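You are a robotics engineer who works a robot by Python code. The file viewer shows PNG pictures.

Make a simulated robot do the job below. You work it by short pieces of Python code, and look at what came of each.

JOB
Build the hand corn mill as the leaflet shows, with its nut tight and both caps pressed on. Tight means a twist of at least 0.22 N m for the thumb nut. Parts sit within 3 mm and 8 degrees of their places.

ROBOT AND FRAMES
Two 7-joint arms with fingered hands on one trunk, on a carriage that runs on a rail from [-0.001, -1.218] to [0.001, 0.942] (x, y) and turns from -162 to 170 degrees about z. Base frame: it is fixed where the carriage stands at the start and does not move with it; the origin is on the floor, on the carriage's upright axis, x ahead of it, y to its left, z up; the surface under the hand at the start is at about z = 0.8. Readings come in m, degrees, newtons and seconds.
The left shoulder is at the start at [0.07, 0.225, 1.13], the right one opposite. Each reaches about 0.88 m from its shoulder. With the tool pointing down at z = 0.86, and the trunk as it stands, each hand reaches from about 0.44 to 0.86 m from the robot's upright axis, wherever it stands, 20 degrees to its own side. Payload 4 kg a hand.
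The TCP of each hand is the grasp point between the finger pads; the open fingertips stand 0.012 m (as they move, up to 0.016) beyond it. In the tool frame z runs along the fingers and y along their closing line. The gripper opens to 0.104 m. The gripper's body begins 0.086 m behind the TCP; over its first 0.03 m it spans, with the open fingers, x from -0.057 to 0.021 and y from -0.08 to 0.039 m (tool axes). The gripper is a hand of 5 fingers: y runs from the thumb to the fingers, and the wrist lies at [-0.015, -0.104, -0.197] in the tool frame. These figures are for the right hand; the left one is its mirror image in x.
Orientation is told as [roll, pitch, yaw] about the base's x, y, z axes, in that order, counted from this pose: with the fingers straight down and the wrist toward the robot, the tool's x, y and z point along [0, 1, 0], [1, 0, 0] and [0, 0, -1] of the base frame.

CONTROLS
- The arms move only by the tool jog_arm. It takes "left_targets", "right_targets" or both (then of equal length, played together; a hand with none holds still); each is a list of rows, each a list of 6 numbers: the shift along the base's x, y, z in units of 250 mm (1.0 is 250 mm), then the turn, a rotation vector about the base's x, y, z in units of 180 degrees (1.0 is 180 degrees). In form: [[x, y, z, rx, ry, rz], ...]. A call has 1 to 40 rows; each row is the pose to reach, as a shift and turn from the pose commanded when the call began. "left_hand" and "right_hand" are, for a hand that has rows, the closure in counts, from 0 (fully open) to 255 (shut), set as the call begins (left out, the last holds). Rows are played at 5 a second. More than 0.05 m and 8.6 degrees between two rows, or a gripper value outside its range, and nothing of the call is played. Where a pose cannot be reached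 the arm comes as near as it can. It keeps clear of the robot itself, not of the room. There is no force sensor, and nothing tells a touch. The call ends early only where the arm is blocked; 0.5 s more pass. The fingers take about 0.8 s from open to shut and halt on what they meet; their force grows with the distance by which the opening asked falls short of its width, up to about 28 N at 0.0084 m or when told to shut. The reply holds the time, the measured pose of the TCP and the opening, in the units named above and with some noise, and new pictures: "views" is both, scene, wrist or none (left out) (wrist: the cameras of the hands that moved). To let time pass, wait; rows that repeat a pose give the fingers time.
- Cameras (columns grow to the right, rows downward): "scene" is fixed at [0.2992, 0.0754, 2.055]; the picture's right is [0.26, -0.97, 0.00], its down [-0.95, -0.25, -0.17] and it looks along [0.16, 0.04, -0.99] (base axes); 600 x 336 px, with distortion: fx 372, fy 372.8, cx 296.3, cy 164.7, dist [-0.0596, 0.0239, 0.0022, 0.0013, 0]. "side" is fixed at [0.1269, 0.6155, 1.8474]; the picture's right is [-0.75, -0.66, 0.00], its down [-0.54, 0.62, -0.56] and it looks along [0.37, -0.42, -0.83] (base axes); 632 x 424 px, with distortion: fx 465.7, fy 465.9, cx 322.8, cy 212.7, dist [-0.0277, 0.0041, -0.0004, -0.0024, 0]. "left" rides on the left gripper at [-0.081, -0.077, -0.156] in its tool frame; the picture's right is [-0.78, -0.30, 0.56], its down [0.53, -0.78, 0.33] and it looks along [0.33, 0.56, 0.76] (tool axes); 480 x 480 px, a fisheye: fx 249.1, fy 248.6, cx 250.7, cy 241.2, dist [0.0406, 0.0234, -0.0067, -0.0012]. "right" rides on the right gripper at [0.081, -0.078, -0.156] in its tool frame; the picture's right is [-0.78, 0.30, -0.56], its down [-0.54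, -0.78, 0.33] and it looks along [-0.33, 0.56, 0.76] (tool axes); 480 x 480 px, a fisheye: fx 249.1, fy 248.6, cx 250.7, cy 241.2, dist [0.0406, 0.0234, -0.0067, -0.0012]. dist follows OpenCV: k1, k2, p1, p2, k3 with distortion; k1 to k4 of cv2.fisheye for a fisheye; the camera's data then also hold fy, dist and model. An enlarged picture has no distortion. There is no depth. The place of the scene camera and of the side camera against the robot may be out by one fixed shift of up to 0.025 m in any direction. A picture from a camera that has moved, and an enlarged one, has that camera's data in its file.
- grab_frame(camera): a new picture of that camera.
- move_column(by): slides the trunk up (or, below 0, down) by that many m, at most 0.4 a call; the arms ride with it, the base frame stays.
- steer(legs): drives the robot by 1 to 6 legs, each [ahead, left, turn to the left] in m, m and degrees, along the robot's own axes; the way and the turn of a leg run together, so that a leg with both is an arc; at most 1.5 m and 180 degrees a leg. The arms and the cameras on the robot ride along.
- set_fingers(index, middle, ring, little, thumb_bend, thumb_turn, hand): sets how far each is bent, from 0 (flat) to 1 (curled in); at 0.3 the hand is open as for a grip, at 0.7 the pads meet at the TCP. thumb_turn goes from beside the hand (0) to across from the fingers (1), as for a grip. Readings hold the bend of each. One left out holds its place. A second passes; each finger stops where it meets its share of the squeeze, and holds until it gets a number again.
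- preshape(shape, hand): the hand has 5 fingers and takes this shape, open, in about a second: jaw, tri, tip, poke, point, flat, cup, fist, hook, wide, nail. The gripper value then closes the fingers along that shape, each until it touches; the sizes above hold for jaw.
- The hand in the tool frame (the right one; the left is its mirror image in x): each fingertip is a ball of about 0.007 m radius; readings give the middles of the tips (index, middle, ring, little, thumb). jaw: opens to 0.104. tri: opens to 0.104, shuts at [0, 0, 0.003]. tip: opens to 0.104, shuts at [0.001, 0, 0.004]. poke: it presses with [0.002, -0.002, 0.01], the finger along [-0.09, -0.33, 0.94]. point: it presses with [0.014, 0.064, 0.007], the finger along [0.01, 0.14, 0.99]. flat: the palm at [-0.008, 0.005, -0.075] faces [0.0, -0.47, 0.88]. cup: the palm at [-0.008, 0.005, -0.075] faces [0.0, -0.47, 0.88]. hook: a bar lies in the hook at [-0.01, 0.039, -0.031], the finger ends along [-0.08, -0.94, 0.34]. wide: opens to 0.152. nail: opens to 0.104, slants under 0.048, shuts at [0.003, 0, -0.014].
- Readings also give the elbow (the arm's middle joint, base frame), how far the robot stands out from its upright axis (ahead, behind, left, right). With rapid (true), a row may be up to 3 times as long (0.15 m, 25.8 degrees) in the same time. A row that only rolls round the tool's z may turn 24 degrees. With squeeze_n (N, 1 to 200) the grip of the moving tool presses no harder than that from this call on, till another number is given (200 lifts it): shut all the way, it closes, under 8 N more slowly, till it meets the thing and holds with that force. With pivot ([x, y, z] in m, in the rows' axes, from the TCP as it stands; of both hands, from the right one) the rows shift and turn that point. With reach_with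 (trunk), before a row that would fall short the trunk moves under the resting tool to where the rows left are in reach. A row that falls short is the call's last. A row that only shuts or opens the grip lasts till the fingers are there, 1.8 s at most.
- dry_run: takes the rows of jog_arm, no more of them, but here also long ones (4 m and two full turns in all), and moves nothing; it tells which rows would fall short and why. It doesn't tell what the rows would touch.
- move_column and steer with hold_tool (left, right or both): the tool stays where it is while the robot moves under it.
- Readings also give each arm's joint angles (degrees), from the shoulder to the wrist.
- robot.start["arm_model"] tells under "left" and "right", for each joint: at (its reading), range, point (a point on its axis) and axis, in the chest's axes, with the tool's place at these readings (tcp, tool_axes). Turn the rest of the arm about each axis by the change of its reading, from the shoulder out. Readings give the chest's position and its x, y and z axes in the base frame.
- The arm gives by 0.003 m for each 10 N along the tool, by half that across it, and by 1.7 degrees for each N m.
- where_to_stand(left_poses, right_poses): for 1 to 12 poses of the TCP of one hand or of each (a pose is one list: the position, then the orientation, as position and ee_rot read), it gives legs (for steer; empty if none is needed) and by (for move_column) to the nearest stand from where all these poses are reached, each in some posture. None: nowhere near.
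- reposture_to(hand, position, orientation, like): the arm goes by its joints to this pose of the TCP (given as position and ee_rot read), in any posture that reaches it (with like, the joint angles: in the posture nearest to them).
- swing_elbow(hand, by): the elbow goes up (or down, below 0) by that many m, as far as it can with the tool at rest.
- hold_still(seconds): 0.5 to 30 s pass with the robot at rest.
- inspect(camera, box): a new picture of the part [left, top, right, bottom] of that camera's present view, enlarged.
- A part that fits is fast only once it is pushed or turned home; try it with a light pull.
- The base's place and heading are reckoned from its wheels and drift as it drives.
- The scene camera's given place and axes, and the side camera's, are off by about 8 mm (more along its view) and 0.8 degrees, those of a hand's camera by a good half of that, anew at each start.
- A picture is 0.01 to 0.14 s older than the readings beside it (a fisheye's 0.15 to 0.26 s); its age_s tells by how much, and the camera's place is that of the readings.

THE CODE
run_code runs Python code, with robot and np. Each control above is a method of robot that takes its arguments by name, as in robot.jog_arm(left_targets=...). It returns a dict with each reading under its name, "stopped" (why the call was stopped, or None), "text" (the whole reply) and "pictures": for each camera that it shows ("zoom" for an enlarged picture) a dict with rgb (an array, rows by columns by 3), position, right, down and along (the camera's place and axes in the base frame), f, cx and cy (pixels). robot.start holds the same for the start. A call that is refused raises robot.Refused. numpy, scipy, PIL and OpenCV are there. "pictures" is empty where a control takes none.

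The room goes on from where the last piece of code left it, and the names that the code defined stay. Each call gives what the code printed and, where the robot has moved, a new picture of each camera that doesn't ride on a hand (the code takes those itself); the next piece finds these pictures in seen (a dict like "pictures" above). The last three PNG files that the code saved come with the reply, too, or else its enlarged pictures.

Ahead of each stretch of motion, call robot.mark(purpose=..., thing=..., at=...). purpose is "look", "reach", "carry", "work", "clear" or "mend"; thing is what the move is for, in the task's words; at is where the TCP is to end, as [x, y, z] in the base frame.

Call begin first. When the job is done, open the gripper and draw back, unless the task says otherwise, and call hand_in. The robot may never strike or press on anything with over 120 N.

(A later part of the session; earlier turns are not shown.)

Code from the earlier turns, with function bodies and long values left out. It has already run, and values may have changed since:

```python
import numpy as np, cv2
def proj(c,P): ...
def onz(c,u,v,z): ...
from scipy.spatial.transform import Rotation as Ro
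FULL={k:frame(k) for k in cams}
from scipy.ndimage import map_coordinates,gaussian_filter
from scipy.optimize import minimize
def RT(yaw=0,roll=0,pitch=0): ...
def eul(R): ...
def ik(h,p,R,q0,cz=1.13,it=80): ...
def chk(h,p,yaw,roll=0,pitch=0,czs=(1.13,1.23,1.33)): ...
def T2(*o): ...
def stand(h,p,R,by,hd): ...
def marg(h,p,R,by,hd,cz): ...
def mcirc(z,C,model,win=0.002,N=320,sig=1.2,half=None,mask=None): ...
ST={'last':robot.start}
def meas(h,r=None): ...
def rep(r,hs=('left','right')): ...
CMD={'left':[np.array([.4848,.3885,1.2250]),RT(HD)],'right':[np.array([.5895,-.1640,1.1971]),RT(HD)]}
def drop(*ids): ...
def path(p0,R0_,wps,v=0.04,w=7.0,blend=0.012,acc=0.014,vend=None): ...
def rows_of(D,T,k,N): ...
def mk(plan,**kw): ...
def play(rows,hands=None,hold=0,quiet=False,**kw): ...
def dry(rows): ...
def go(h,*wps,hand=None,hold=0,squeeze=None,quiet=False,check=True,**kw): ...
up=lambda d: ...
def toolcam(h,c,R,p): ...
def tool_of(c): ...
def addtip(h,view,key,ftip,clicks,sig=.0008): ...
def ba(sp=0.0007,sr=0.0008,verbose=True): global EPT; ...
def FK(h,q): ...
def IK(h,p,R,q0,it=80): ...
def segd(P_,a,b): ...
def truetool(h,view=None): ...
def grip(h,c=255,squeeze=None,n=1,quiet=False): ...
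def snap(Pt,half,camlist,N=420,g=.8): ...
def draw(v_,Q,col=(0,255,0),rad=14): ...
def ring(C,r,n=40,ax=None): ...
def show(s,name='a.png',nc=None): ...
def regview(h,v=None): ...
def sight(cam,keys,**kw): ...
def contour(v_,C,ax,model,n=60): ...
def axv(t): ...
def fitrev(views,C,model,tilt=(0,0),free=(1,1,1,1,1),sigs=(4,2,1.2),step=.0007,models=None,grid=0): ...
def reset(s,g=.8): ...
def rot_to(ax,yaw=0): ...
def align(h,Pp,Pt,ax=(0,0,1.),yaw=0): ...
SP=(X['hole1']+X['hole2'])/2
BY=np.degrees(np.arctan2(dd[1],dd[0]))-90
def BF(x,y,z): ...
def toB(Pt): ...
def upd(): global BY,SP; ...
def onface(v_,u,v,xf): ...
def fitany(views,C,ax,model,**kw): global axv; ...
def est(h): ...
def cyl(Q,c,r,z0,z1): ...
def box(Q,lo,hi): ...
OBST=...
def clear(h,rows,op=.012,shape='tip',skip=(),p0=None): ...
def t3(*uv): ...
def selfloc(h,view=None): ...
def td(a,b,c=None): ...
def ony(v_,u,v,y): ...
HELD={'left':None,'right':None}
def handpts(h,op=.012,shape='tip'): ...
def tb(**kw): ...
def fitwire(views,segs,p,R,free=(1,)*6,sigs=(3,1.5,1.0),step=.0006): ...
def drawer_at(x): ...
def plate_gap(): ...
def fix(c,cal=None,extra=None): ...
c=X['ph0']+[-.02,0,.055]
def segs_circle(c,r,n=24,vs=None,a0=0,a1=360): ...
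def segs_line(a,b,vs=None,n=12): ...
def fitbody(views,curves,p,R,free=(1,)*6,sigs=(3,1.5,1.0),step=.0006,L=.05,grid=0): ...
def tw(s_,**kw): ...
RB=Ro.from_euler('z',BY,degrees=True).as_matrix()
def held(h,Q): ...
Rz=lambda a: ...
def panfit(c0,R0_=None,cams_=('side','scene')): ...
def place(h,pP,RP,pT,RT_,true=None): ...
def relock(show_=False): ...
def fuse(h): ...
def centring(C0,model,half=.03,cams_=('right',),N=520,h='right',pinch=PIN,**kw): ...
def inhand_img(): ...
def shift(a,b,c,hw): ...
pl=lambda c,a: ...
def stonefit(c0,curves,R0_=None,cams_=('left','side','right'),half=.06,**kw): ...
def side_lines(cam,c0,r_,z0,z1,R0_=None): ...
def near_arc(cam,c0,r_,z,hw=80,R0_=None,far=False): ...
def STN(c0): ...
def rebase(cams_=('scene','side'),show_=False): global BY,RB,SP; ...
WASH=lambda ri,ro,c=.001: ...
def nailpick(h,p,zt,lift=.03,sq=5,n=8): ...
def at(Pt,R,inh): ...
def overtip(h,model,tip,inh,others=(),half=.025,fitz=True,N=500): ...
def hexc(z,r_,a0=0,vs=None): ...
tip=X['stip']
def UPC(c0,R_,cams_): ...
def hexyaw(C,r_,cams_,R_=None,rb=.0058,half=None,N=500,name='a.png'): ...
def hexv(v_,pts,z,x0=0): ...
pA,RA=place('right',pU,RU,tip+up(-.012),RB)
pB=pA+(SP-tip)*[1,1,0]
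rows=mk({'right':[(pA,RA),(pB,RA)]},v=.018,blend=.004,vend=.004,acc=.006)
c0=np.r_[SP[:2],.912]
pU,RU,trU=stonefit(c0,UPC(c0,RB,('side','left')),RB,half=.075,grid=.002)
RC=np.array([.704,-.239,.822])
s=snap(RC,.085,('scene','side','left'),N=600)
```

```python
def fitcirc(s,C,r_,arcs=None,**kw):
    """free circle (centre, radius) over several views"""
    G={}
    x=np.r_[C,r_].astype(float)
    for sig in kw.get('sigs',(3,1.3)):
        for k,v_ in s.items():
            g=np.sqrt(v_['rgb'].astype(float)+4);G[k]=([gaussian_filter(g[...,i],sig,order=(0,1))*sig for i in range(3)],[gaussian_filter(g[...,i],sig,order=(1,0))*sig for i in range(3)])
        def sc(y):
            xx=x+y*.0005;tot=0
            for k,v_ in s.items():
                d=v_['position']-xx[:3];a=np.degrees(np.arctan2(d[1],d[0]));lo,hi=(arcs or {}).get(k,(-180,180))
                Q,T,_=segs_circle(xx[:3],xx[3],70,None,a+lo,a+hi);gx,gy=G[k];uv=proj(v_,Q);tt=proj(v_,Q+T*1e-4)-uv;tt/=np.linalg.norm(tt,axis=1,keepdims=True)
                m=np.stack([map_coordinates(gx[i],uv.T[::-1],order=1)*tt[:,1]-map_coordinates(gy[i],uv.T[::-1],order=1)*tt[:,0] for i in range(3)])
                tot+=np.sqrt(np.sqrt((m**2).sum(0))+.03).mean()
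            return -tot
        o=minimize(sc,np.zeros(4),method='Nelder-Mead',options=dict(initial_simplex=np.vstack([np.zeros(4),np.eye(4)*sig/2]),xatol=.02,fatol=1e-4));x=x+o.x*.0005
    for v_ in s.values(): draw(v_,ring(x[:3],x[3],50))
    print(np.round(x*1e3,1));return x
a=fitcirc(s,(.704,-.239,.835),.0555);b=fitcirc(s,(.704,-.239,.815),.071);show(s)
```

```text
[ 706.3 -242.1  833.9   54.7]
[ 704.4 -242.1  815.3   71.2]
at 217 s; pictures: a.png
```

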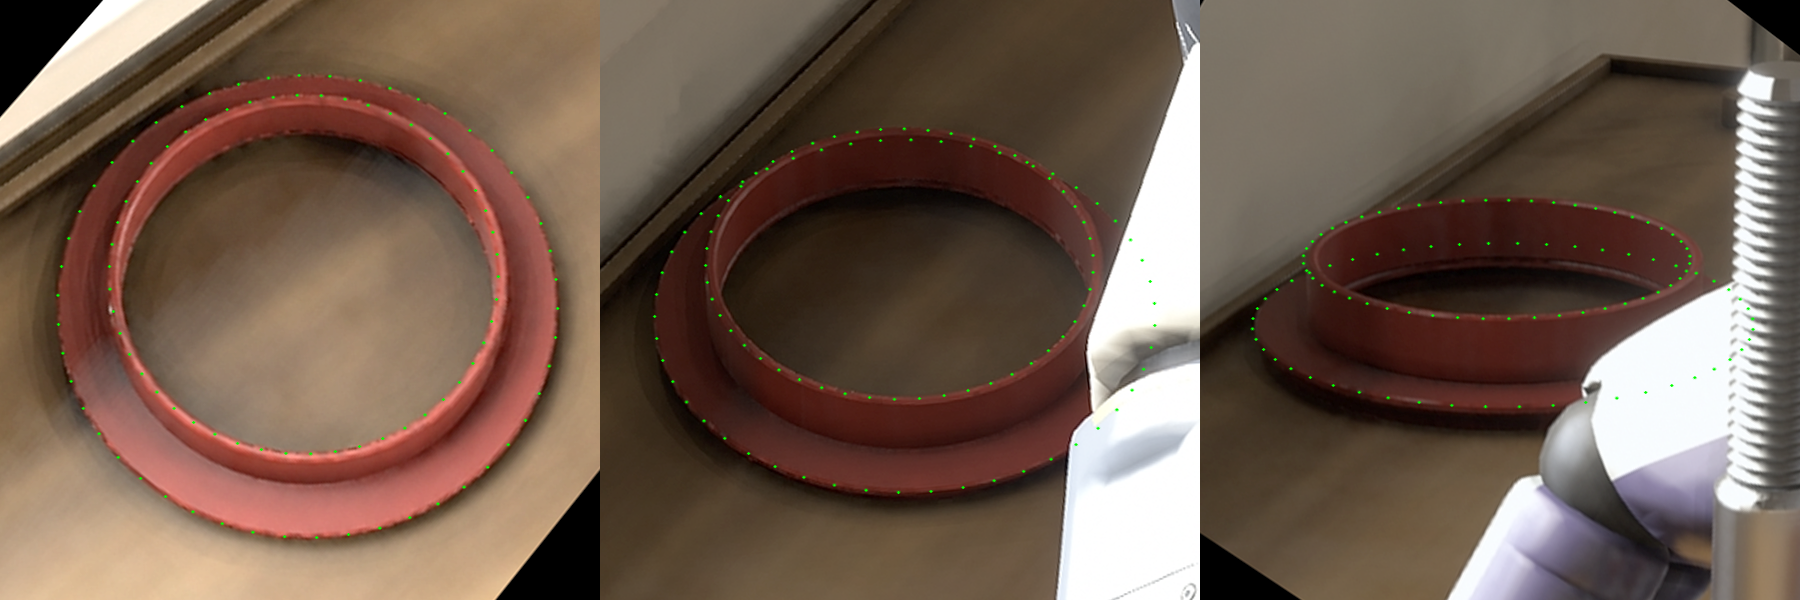

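```python
robot.mark(purpose='clear', thing='upper stone', at=[0.466,0.287,0.94])
r=robot.set_fingers(index=.20,middle=.20,thumb_bend=.19,hand='right');ST['last']=r;HELD['right']=None
print(r['right_opening'],r['right_fingertips'],r['right_bend'])
OBST['stone']=lambda Q:np.minimum(cyl(Q,SP,.05,.86,.9115),cyl(Q,SP,.028,.86,.922))
for k in('dowel1','dowel2'): OBST.pop(k,None)
RC=np.array([.7046,-.242,.834])
p,R=CMD['right'];xs=-R[:,0]*[1,1,0];xs/=np.linalg.norm(xs)
for yw in(10,25,40):
    Rg=RT(yw,22);pg=RC+up(-.0075)-Rg@np.array([0,-.001,.001])
    wps=[(p+up(.032),None),(p+up(.055)+xs*.06,None),((.55,.0,.98),RT((yw-12)/2,24)),(pg+[-.03,0,.06],Rg),(pg+up(.035),Rg)]
    rows=mk({'right':wps+[(pg,Rg)]});print(yw,dry(rows));clear('right',rows,.127,'tri',skip=('p_ring',))
```

```text
0.1264 [[0.0083, 0.073, -0.0037], [-0.0114, 0.0769, 0.0], [-0.0249, -0.0037, -0.0649], [-0.0374, -0.0054, -0.0712], [-0.0049, -0.0678, -0.0025]] [0.19, 0.2, 1.0, 1.0, 0.28, 0.99]
10 True
clear mm: {'spindle': (21, 0.0, [7, 11, -91]), 'base': (29, 0.0, [-11, 68, 4]), 'table': (12, 20.0, [-11, 68, 4]), 'wall': (16, 20.0, [-10, 70, -13]), 'sill': (2, 18.0, [-15, 22, -84]), 'tray': (5, 20.0, [-11, 68, 4]), 'pan': (3, 0.0, [-11, 68, 4]), 'trayrim': (-2, 20.0, [-11, 68, 4]), 'stone': (9, 0.0, [-26, 5, -37])} rows 20
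25 True
clear mm: {'spindle': (21, 0.0, [7, 11, -91]), 'base': (29, 0.0, [-11, 68, 4]), 'table': (12, 20.0, [-11, 68, 4]), 'wall': (18, 20.0, [-10, 70, -13]), 'sill': (-4, 18.0, [-15, 22, -84]), 'tray': (5, 20.0, [-11, 68, 4]), 'pan': (3, 0.0, [-11, 68, 4]), 'trayrim': (0, 20.0, [-11, 68, 4]), 'stone': (9, 0.0, [-26, 5, -37])} rows 20
40 True
clear mm: {'spindle': (21, 0.0, [7, 11, -91]), 'base': (29, 0.0, [-11, 68, 4]), 'table': (12, 20.0, [-11, 68, 4]), 'wall': (19, 20.0, [-46, 26, -80]), 'sill': (-13, 17.5, [-40, 11, -91]), 'tray': (5, 20.0, [-11, 68, 4]), 'pan': (3, 0.0, [-11, 68, 4]), 'trayrim': (7, 20.0, [-11, 69, 1]), 'stone': (9, 0.0, [-26, 5, -37])} rows 20
at 218 s; pictures: scene, side
```

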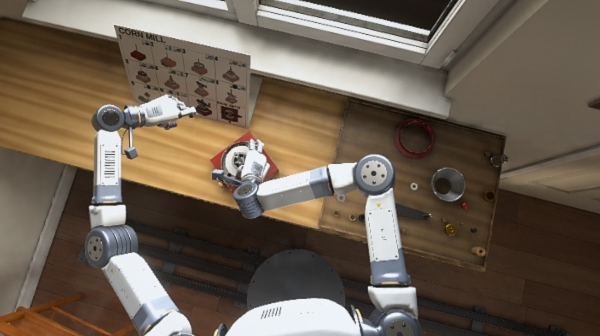

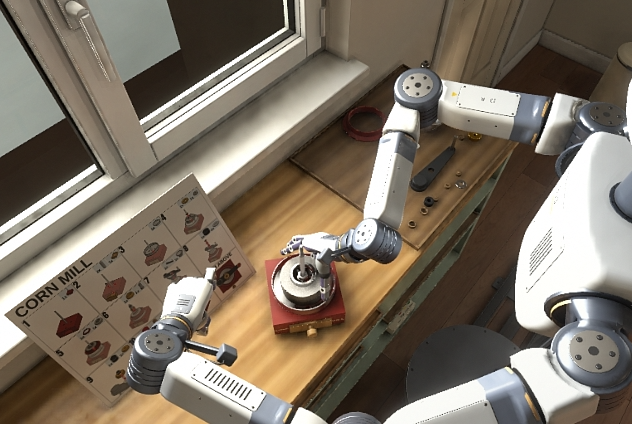

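```python
for yw in(-10,-22,-35):
    Rg=RT(yw,22);pg=RC+up(-.0075)-Rg@np.array([0,.002,.001])
    wps=[(p+up(.032),None),(p+up(.055)+xs*.06,None),((.55,.0,.97),RT((yw-12)/2,24)),(pg+[-.05,0.02,.05],Rg),(pg+up(.027),Rg)]
    rows=mk({'right':wps+[(pg,Rg)]});print(yw,dry(rows));clear('right',rows,.135,'tri',skip=('p_ring',))
    print(np.round(IK('right',pg,Rg,np.array([84,90,-118,106,110,-16,-1.]))[0]))
```

```text
-10 True
clear mm: {'spindle': (21, 0.0, [7, 11, -91]), 'base': (29, 0.0, [-11, 73, 4]), 'table': (12, 20.0, [-11, 73, 4]), 'wall': (18, 20.0, [7, 74, -13]), 'sill': (16, 18.0, [12, 34, -70]), 'tray': (5, 20.0, [-11, 73, 4]), 'pan': (2, 0.0, [-11, 73, 4]), 'trayrim': (0, 20.0, [-11, 73, 4]), 'stone': (9, 0.0, [-26, 5, -37])} rows 20
[ 56.  78. -85.  89.  50. -24.  78.]
-22 True
clear mm: {'spindle': (21, 0.0, [7, 11, -91]), 'base': (29, 0.0, [-11, 73, 4]), 'table': (12, 20.0, [-11, 73, 4]), 'wall': (22, 20.0, [7, 74, -13]), 'sill': (20, 18.0, [12, 34, -70]), 'tray': (5, 20.0, [-11, 73, 4]), 'pan': (2, 0.0, [-11, 73, 4]), 'trayrim': (3, 20.0, [6, 73, 4]), 'stone': (9, 0.0, [-26, 5, -37])} rows 20
[ 54.  77. -83.  94.  35. -35. 101.]
-35 True
clear mm: {'spindle': (21, 0.0, [7, 11, -91]), 'base': (29, 0.0, [-11, 73, 4]), 'table': (12, 20.0, [-11, 73, 4]), 'wall': (29, 20.0, [6, 73, 4]), 'sill': (24, 18.0, [12, 41, -62]), 'tray': (5, 20.0, [-11, 73, 4]), 'pan': (2, 0.0, [-11, 73, 4]), 'trayrim': (8, 20.0, [6, 73, 4]), 'stone': (9, 0.0, [-26, 5, -37])} rows 20
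[ 52.  74. -80.  96.  29. -48. 116.]
at 218 s; pictures: scene, side
```

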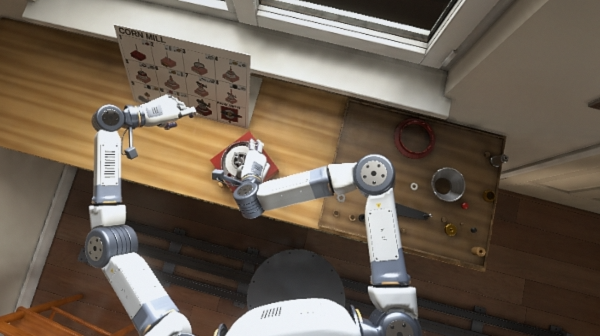

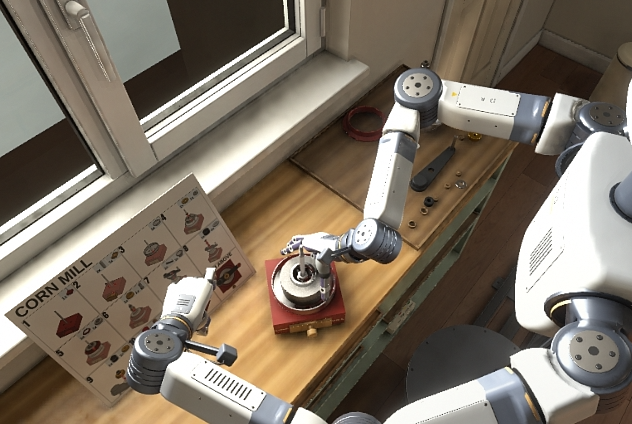

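```python
Rg=RT(-22,22);pg=RC+up(-.0072)-Rg@np.array([0,.001,.001])
robot.mark(purpose='reach', thing='red ring', at=pg.tolist())
go('right',(p+up(.032),None),(p+up(.055)+xs*.06,None),((.55,.0,.97),RT(-17,24)),(pg+[-.05,0.02,.05],Rg),(pg+up(.04),Rg),(pg+up(.022),Rg),hold=2,vend=.005)
RING=[('c',.0555,0),('c',.0526,0),('c',.071,-.0187)]
d=centring(RC,RING,.085,('right','scene'),N=700,pinch=np.array([0,.001,.001]))
print(ST['last']['right_fingertips'],ST['last']['right_bend'])
```

```text
t=222.3 right p [ 704.9 -243.1  849.7] rot [22.1, 0.2, -21.9] err [ 1.4 -1.1 -0. ] [0.2 0.1 0.1] open 0.1257 q [  85   78 -114   96   39  -34  104] el [ 0.35 -0.46  1.18]
part-model [-1.2  0.2  0. ] | part from pinch: left 0.3 ahead -2.7 top above pinch -15.1 | err [ 1.2 -1.1  0.3]
[[0.0083, 0.073, -0.0037], [-0.0114, 0.0769, 0.0], [-0.0249, -0.0037, -0.0649], [-0.0374, -0.0054, -0.0712], [-0.0049, -0.0678, -0.0025]] [0.2, 0.2, 1.0, 1.0, 0.24, 0.99]
at 222 s; pictures: scene, side, a.png
```

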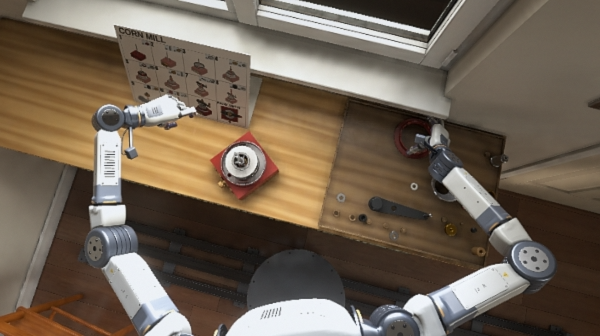

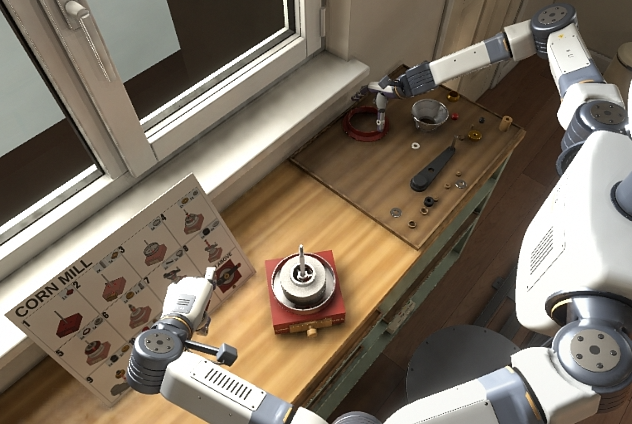

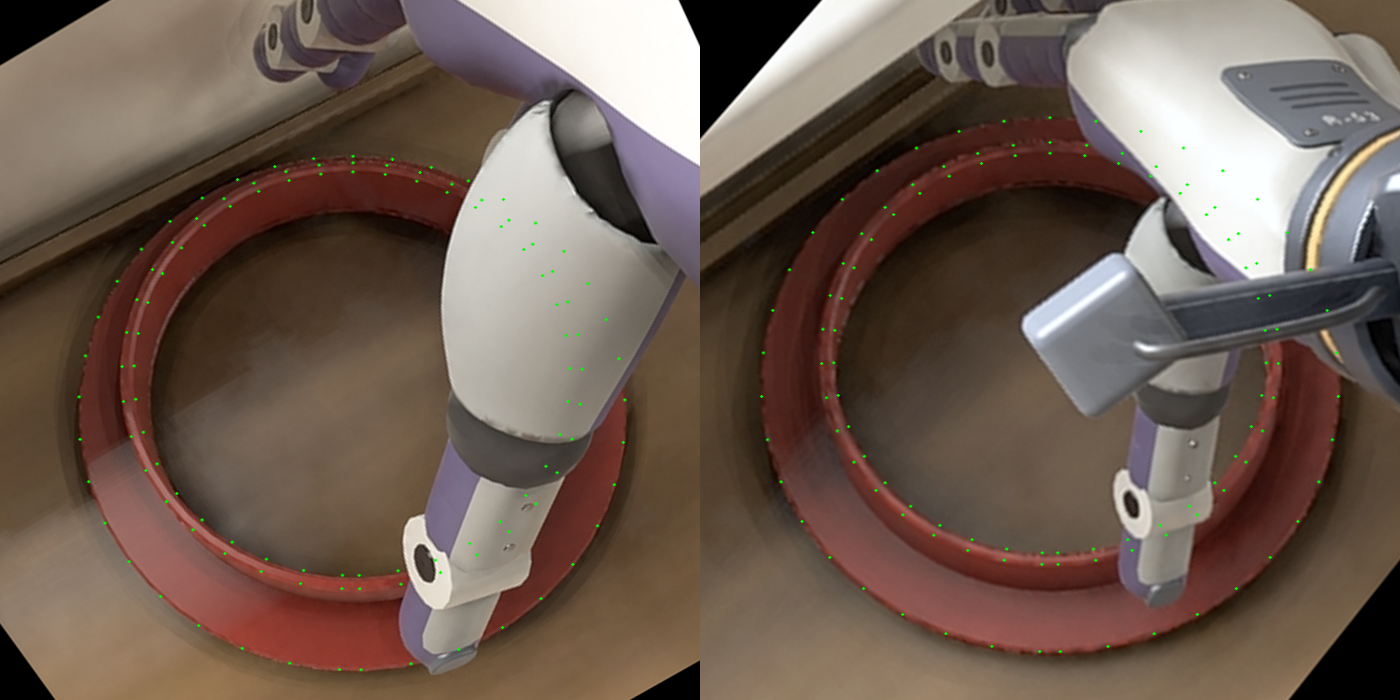

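```python
p,R=CMD['right'];yv=R[:,1]*[1,1,0];yv/=np.linalg.norm(yv)
go('right',(p+yv*-.0028+up(-.008),None),(p+yv*-.0028+up(-.0205),None),v=.008,check=False,blend=.003)
r=grip('right',255,16,n=5);print(r['right_fingertips'])
assert r['right_opening']>.1
OBST.pop('p_ring')
robot.mark(purpose='carry', thing='red ring', at=[0.468,0.291,0.904])
go('right',(CMD['right'][0]+up(.014),None),v=.008,hold=1,check=False)
RINGC=lambda:[segs_circle((0,0,0),.0556,60),segs_circle((0,0,0),.0526,60),segs_circle((0,0,-.0187),.071,70)]
pR_,RR_,trR=stonefit(RC+up(.013),RINGC(),np.eye(3),cams_=('right','side','scene'),half=.085,free=(1,1,1,1,1,0))
print(pR_,Ro.from_matrix(RR_).as_euler('xyz',degrees=True),'in hand',trR[1].T@(pR_-trR[0]))
```

```text
t=223.3 right p [ 702.3 -241.2  829. ] rot [22.2, 0.2, -21.9] err [ 1.4 -0.3 -0.2] [0.3 0.1 0.1] open 0.1257 q [  82   77 -114   95   35  -32  108] el [ 0.36 -0.45  1.18]
t=224.8 right p [ 702.5 -240.4  830.6] rot [22.2, -0.1, -22.0] err [1.6 0.5 1.4] [ 0.1 -0.2  0. ] open 0.1017 q [  82   77 -114   95   35  -32  109] el [ 0.36 -0.45  1.18]
  tips [0.0087, 0.061, 0.0021] [-0.001, -0.063, 0.0005] [0.29, 0.29, 0.99, 1.0, 0.29, 0.97]
[[0.0087, 0.061, 0.0021], [-0.0092, 0.0604, 0.0028], [-0.0247, -0.0062, -0.0613], [-0.0359, -0.0068, -0.0667], [-0.001, -0.063, 0.0005]]
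t=225.8 right p [ 700.9 -240.1  842.8] rot [22.1, 0.1, -22.0] err [-0.   0.8 -0.4] [ 0.1  0.1 -0. ] open 0.1012 q [  83   78 -114   96   37  -34  106] el [ 0.35 -0.45  1.18]
pos [ 236.08 -530.57  -16.47] rot [-1.6   1.46 38.25] err [ 0.3  0.4 -0.2]
[ 0.704  -0.2395  0.8447] [-1.5968  1.4572 -0.0203] in hand [ 0.0025  0.0022 -0.0009]
at 226 s; pictures: scene, side, a.png
```

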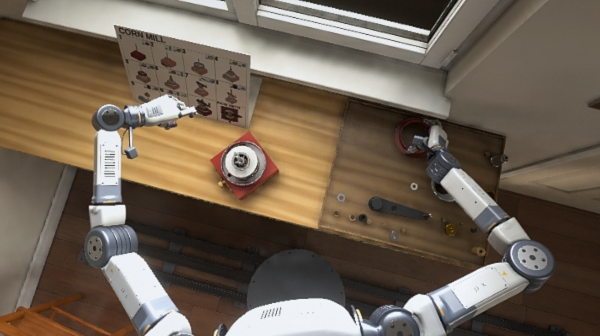

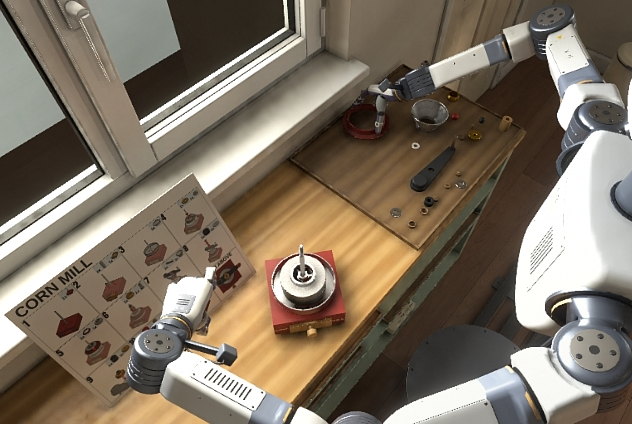

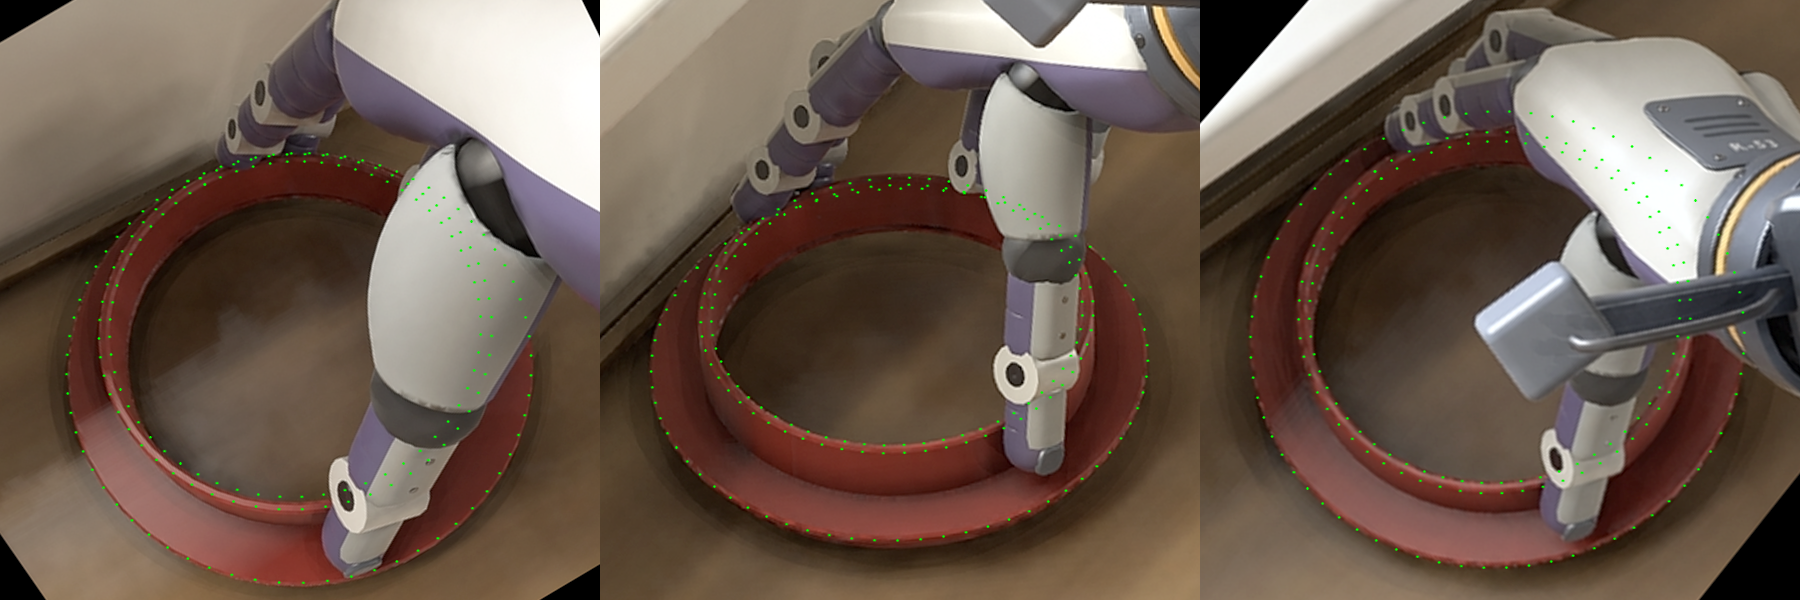

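```python
t=np.linspace(0,2*np.pi,36);held('right',np.vstack([pR_+np.c_[r_*np.cos(t),r_*np.sin(t),0*t+dz]@RR_.T for r_,dz in((.0525,0),(.071,-.019),(.068,-.027),(.0525,-.021))]))
pA,RA=place('right',pR_,RR_,np.r_[SP[:2],.949],Rz(14),true=trR);print(eul(RA))
p,R=CMD['right']
wps=[(p+[-.03,.02,.03],None),((.60,-.08,.97),None),((.535,.15,1.095),RA),(np.r_[pA[:2],1.095],RA),(pA,RA)]
rows=mk({'right':wps},vend=.005);assert dry(rows)
if clear('right',rows,.11,'tri')>.003:
    play(rows,hold=2)
    pR_,RR_,trR=stonefit(np.r_[SP[:2],.949],RINGC(),half=.09,free=(1,1,1,1,1,0),grid=.003);print('in hand',trR[1].T@(pR_-trR[0]))
```

```text
[24.1099 -0.5826 -8.0329]
clear mm: {'spindle': (13, 23.0, [7, 11, -91]), 'table': (15, 0.0, [51, 21, 51]), 'wall': (28, 0.0, [19, 68, 29]), 'sill': (23, 0.0, [8, 22, -84]), 'tray': (8, 0.0, [51, 21, 51]), 'pan': (33, 24.0, [-39, 61, 11]), 'trayrim': (7, 0.0, [19, 68, 29]), 'stone': (16, 24.0, [-43, 36, 3])} rows 24
t=231.5 right p [466.7 290.2 946.7] rot [23.9, -0.6, -8.1] err [ 1.2  0.7 -0.5] [-0.2  0.  -0.1] open 0.0008 q [  94    6 -107  102   47  -82  143] el [ 0.47 -0.07  1.22]
pos [-6.65 -7.42 80.89] rot [ 2.02 -0.29 -0.01] err [ 0.4  0.7 -0.1]
in hand [-0.0085 -0.0037  0.0016]
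at 232 s; pictures: scene, side, a.png
```

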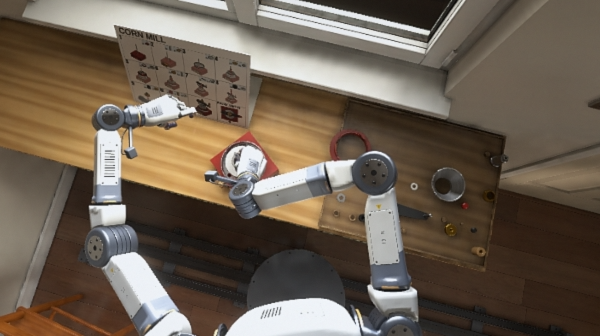

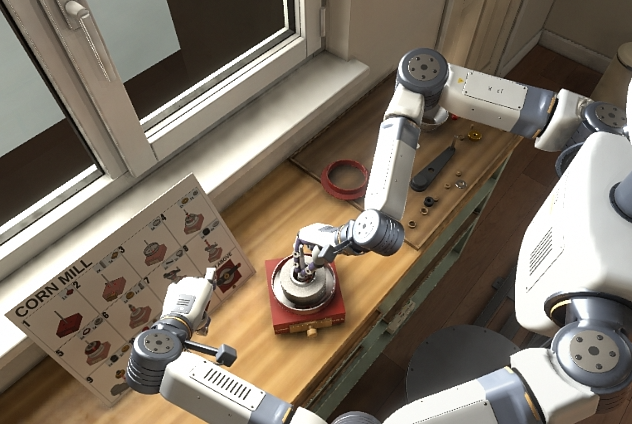

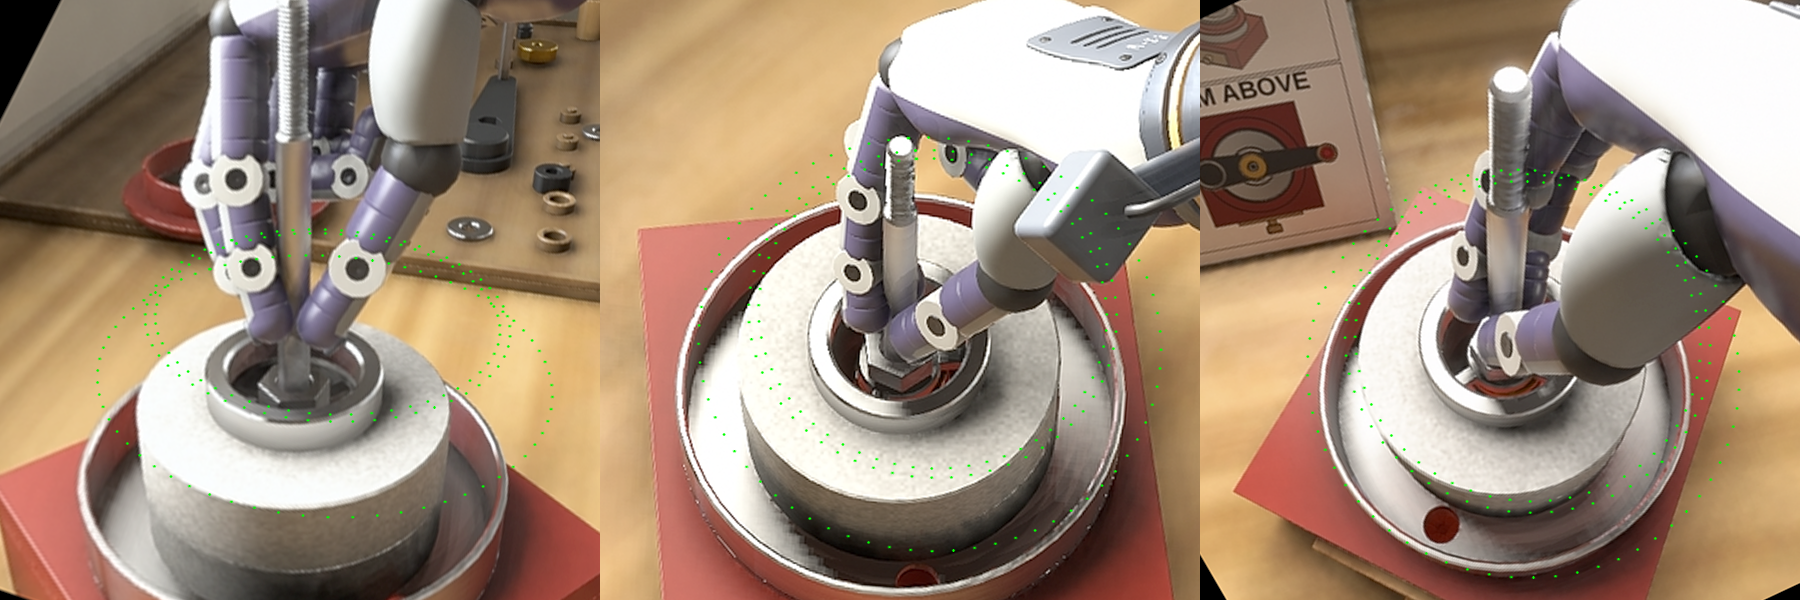

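```python
HELD['right']=None
print(ST['last']['right_fingertips'])
rebase(('side',),True)
c=onz(fix(seen['scene']),350,149,.825);print(c)
s=snap(c,.12,('scene','side','left'),N=600);show(s)
```

```text
[[0.0083, 0.0045, 0.0041], [-0.0093, 0.0078, 0.0038], [-0.0249, -0.0071, -0.059], [-0.0359, -0.0079, -0.0648], [0.0001, -0.0096, 0.0029]]
base moved [-0.01 -0.35  0.  ] -0.06 tip {'side': array([-0.04,  0.12,  0.  ])}
Traceback (most recent call last):
  File "code129", line 4, in <module>
    c=onz(fix(seen['scene']),350,149,.825);print(c)
          ~~~^^^^^^^^^^^^^^^
  File "code78", line 12, in fix
    if c['name'] in LOCK:
       ~^^^^^^^^
KeyError: 'name'
at 232 s; pictures: b.png
```

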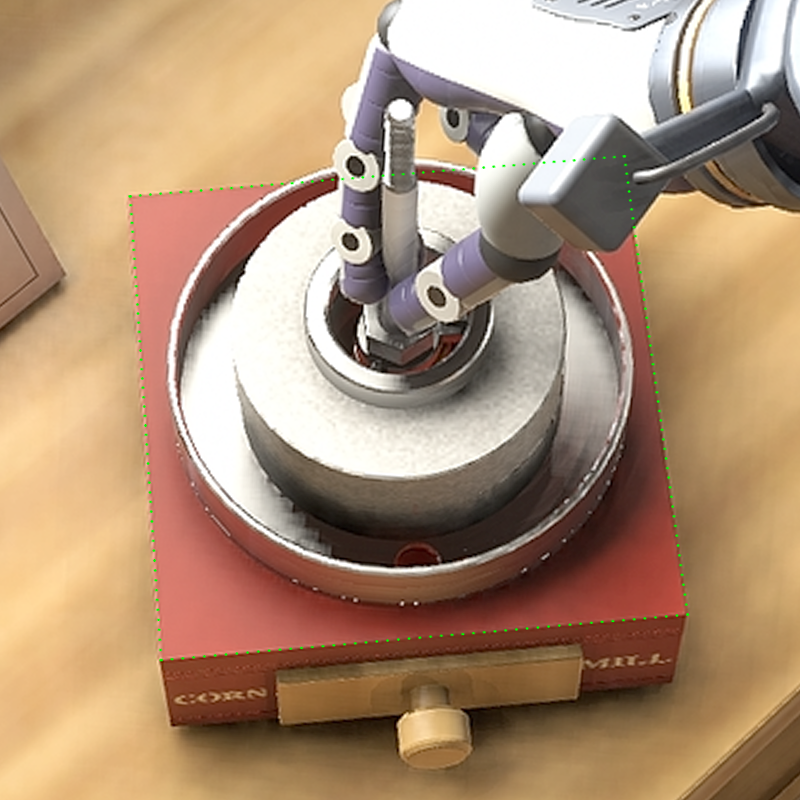

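```python
c=onz(fix(FULL['scene']),350,149,.825);print(c)
s=snap(c,.12,('scene','side','left'),N=600);show(s)
ss=snap(np.array([.55,-.27,.81]),.33,('scene','side'),N=950);show(ss,'b.png')
```

```text
[ 0.6108 -0.0347  0.825 ]
at 232 s; pictures: a.png, b.png
```

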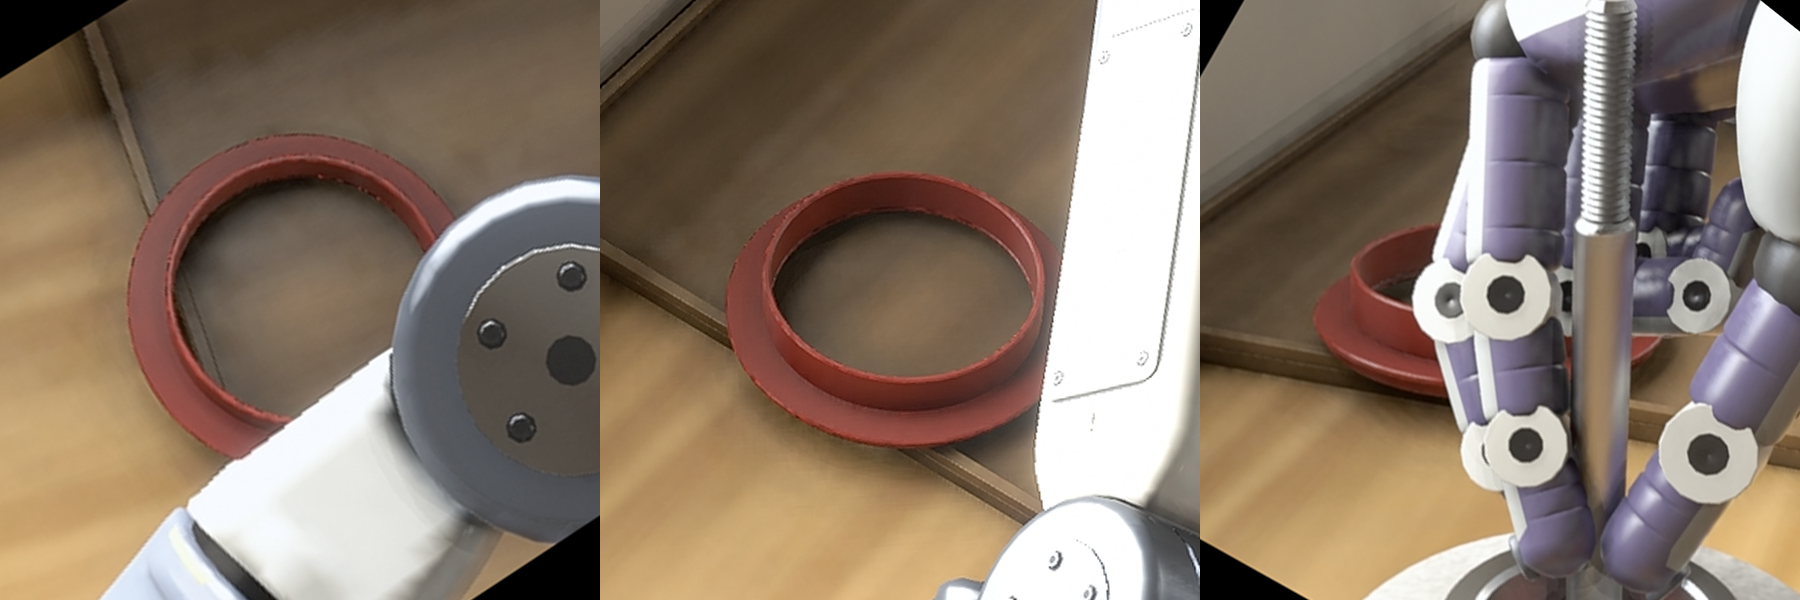

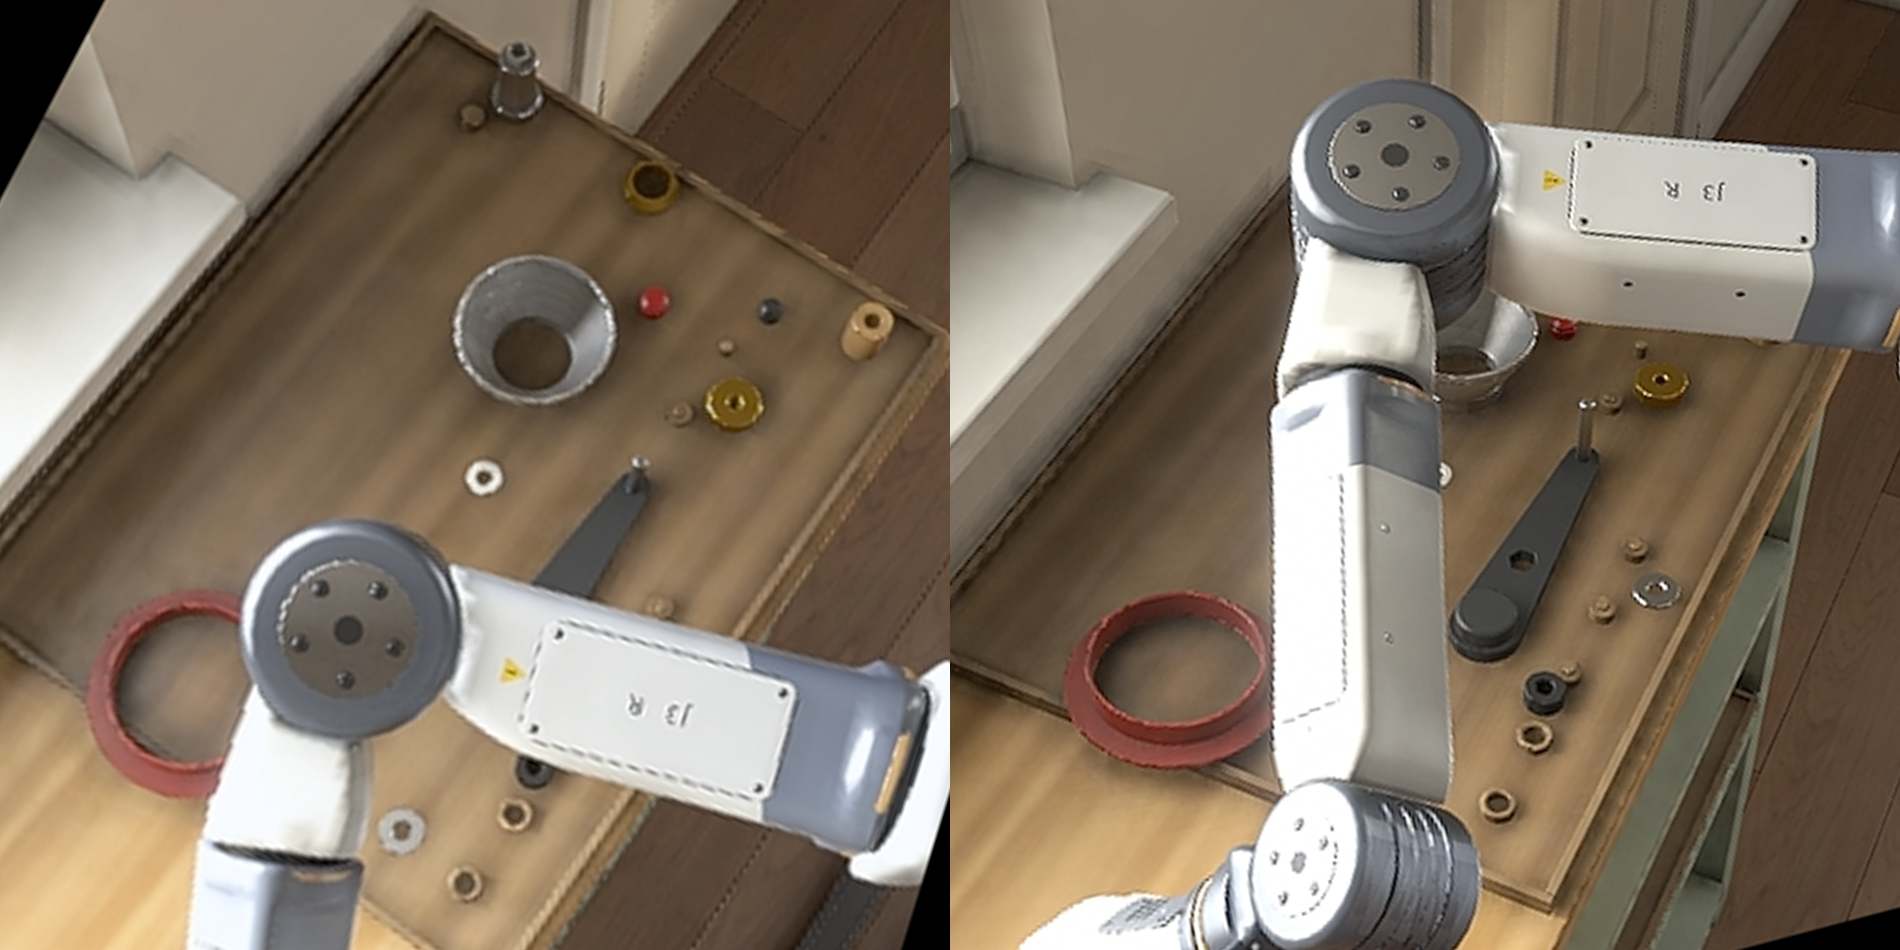

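```python
s=snap(np.array([.612,-.04,.835]),.09,('scene','side','left'),N=600)
cur=[segs_circle((0,0,0),.0556,60,('side','scene')),segs_circle((0,0,0),.0526,60,('side','scene')),segs_circle((0,0,-.0187),.071,70,('side','scene')),segs_circle((0,0,0),.0556,20,('left',),-30,50),segs_circle((0,0,-.0187),.071,30,('left',),-10,100)]
pR_,RR_=fitbody(s,cur,np.array([.612,-.04,.839]),Ro.from_euler('x',4,degrees=True).as_matrix(),free=(1,1,1,1,1,0),sigs=(6,3,1.2),grid=.005)
print(pR_,Ro.from_matrix(RR_).as_euler('xyz',degrees=True));show(s)
```

```text
[ 0.6113 -0.0375  0.8378] [ 2.3551  0.0861 -0.0012]
at 232 s; pictures: a.png
```

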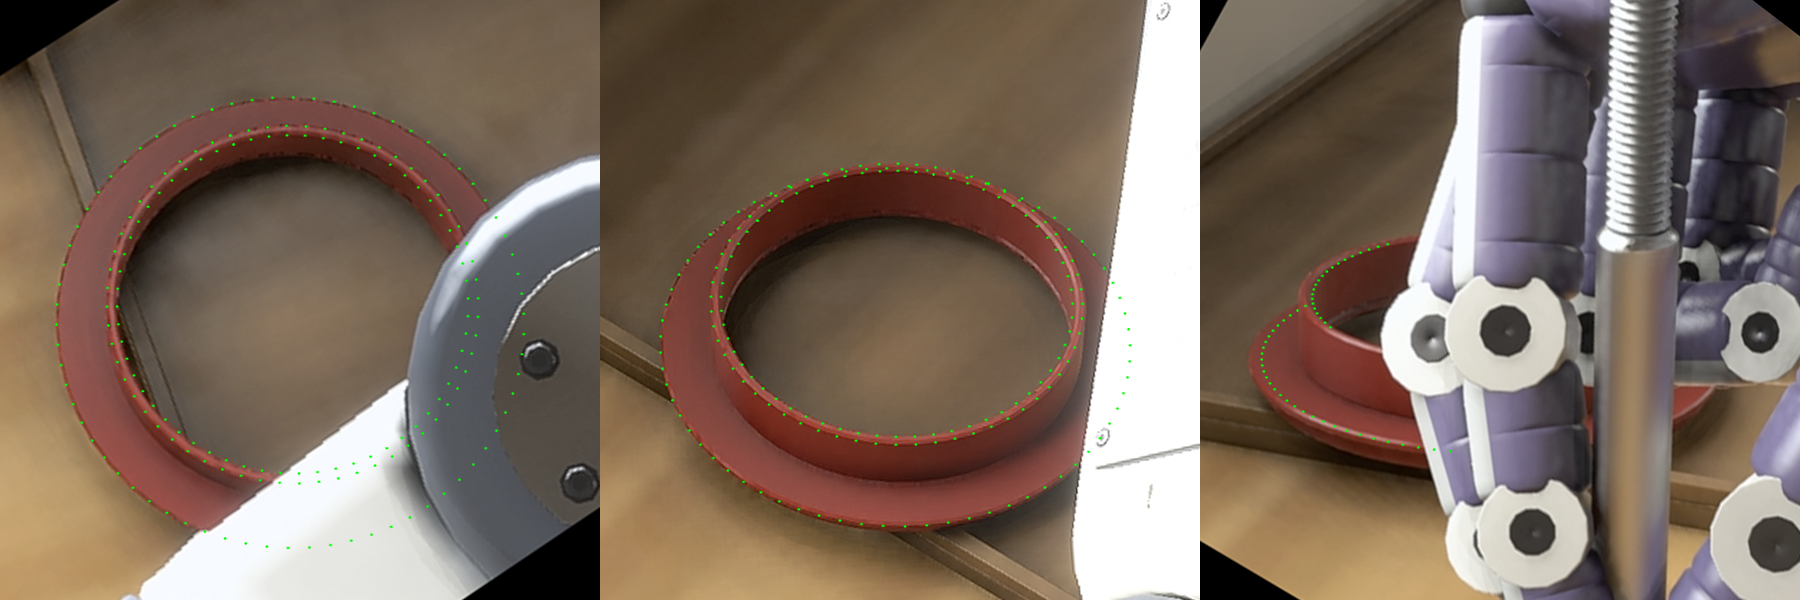

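```python
robot.mark(purpose='mend', thing='red ring', at=[0.557,-0.038,0.832])
grip('right',150,n=2)
p,R=CMD['right'];xs=-R[:,0]*[1,1,0];xs/=np.linalg.norm(xs)
RRg=Ro.from_euler('x',3,degrees=True).as_matrix();Rg=RRg@RT(5,0,-8)
def ringgrip(pR_,RR_,Rg):
    u=RR_.T@Rg[:,1];u[2]=0;u/=np.linalg.norm(u)
    return pR_+RR_@(-u*(.0558+.0075)+up(-.0088))-Rg@np.array([0,-.0095,.0029])
pg=ringgrip(pR_,RRg,Rg);print(pg)
go('right',(p+xs*.05+up(.008),None),check=False,quiet=True,v=.02,acc=.02)
go('right',((.52,.10,.95),RT(0,12,-4)),(pg+up(.05),Rg),(pg+up(.022),Rg),hand=212,hold=2,vend=.005)
pR2,RR2,trR=stonefit(pR_,RINGC(),RRg,cams_=('right','side','scene'),half=.085,free=(1,1,1,1,1,0))
print(pR2,Ro.from_matrix(RR2).as_euler('xyz',degrees=True),'needed',(ringgrip(pR2,RR2,Rg)-trR[0])*1e3,ST['last']['right_fingertips'])
```

```text
t=233.1 right p [466.9 290.  947.4] rot [24.0, -0.6, -8.1] err [1.4 0.5 0.2] [-0.1 -0.  -0.1] open 0.0427 q [  94    6 -107  102   47  -82  143] el [ 0.47 -0.07  1.22]
  tips [0.009, 0.0285, 0.0043] [0.0004, -0.0303, 0.0025] [0.53, 0.53, 0.95, 0.96, 0.55, 1.0]
[ 0.5572 -0.042   0.833 ]
t=238.0 right p [555.9 -41.4 854.1] rot [3.0, -8.2, 4.4] err [-1.3  0.6 -0.9] [-0.   0.  -0.2] open 0.0173 q [  89   57 -123  126   20  -71  113] el [ 0.44 -0.36  1.18]
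pos [ 142.57 -328.29  -22.44] rot [ 2.76 -0.61 38.27] err [-1.1  0.5 -1.2]
[ 0.6105 -0.0372  0.8387] [ 2.7628 -0.6114  0.0013] needed [  0.4384  -0.195  -20.5138] [[0.0096, 0.0144, 0.0036], [-0.0084, 0.0166, 0.0042], [-0.0246, -0.0079, -0.0555], [-0.0369, -0.0086, -0.0619], [0.0, -0.0166, 0.0032]]
at 238 s; pictures: scene, side, a.png
```

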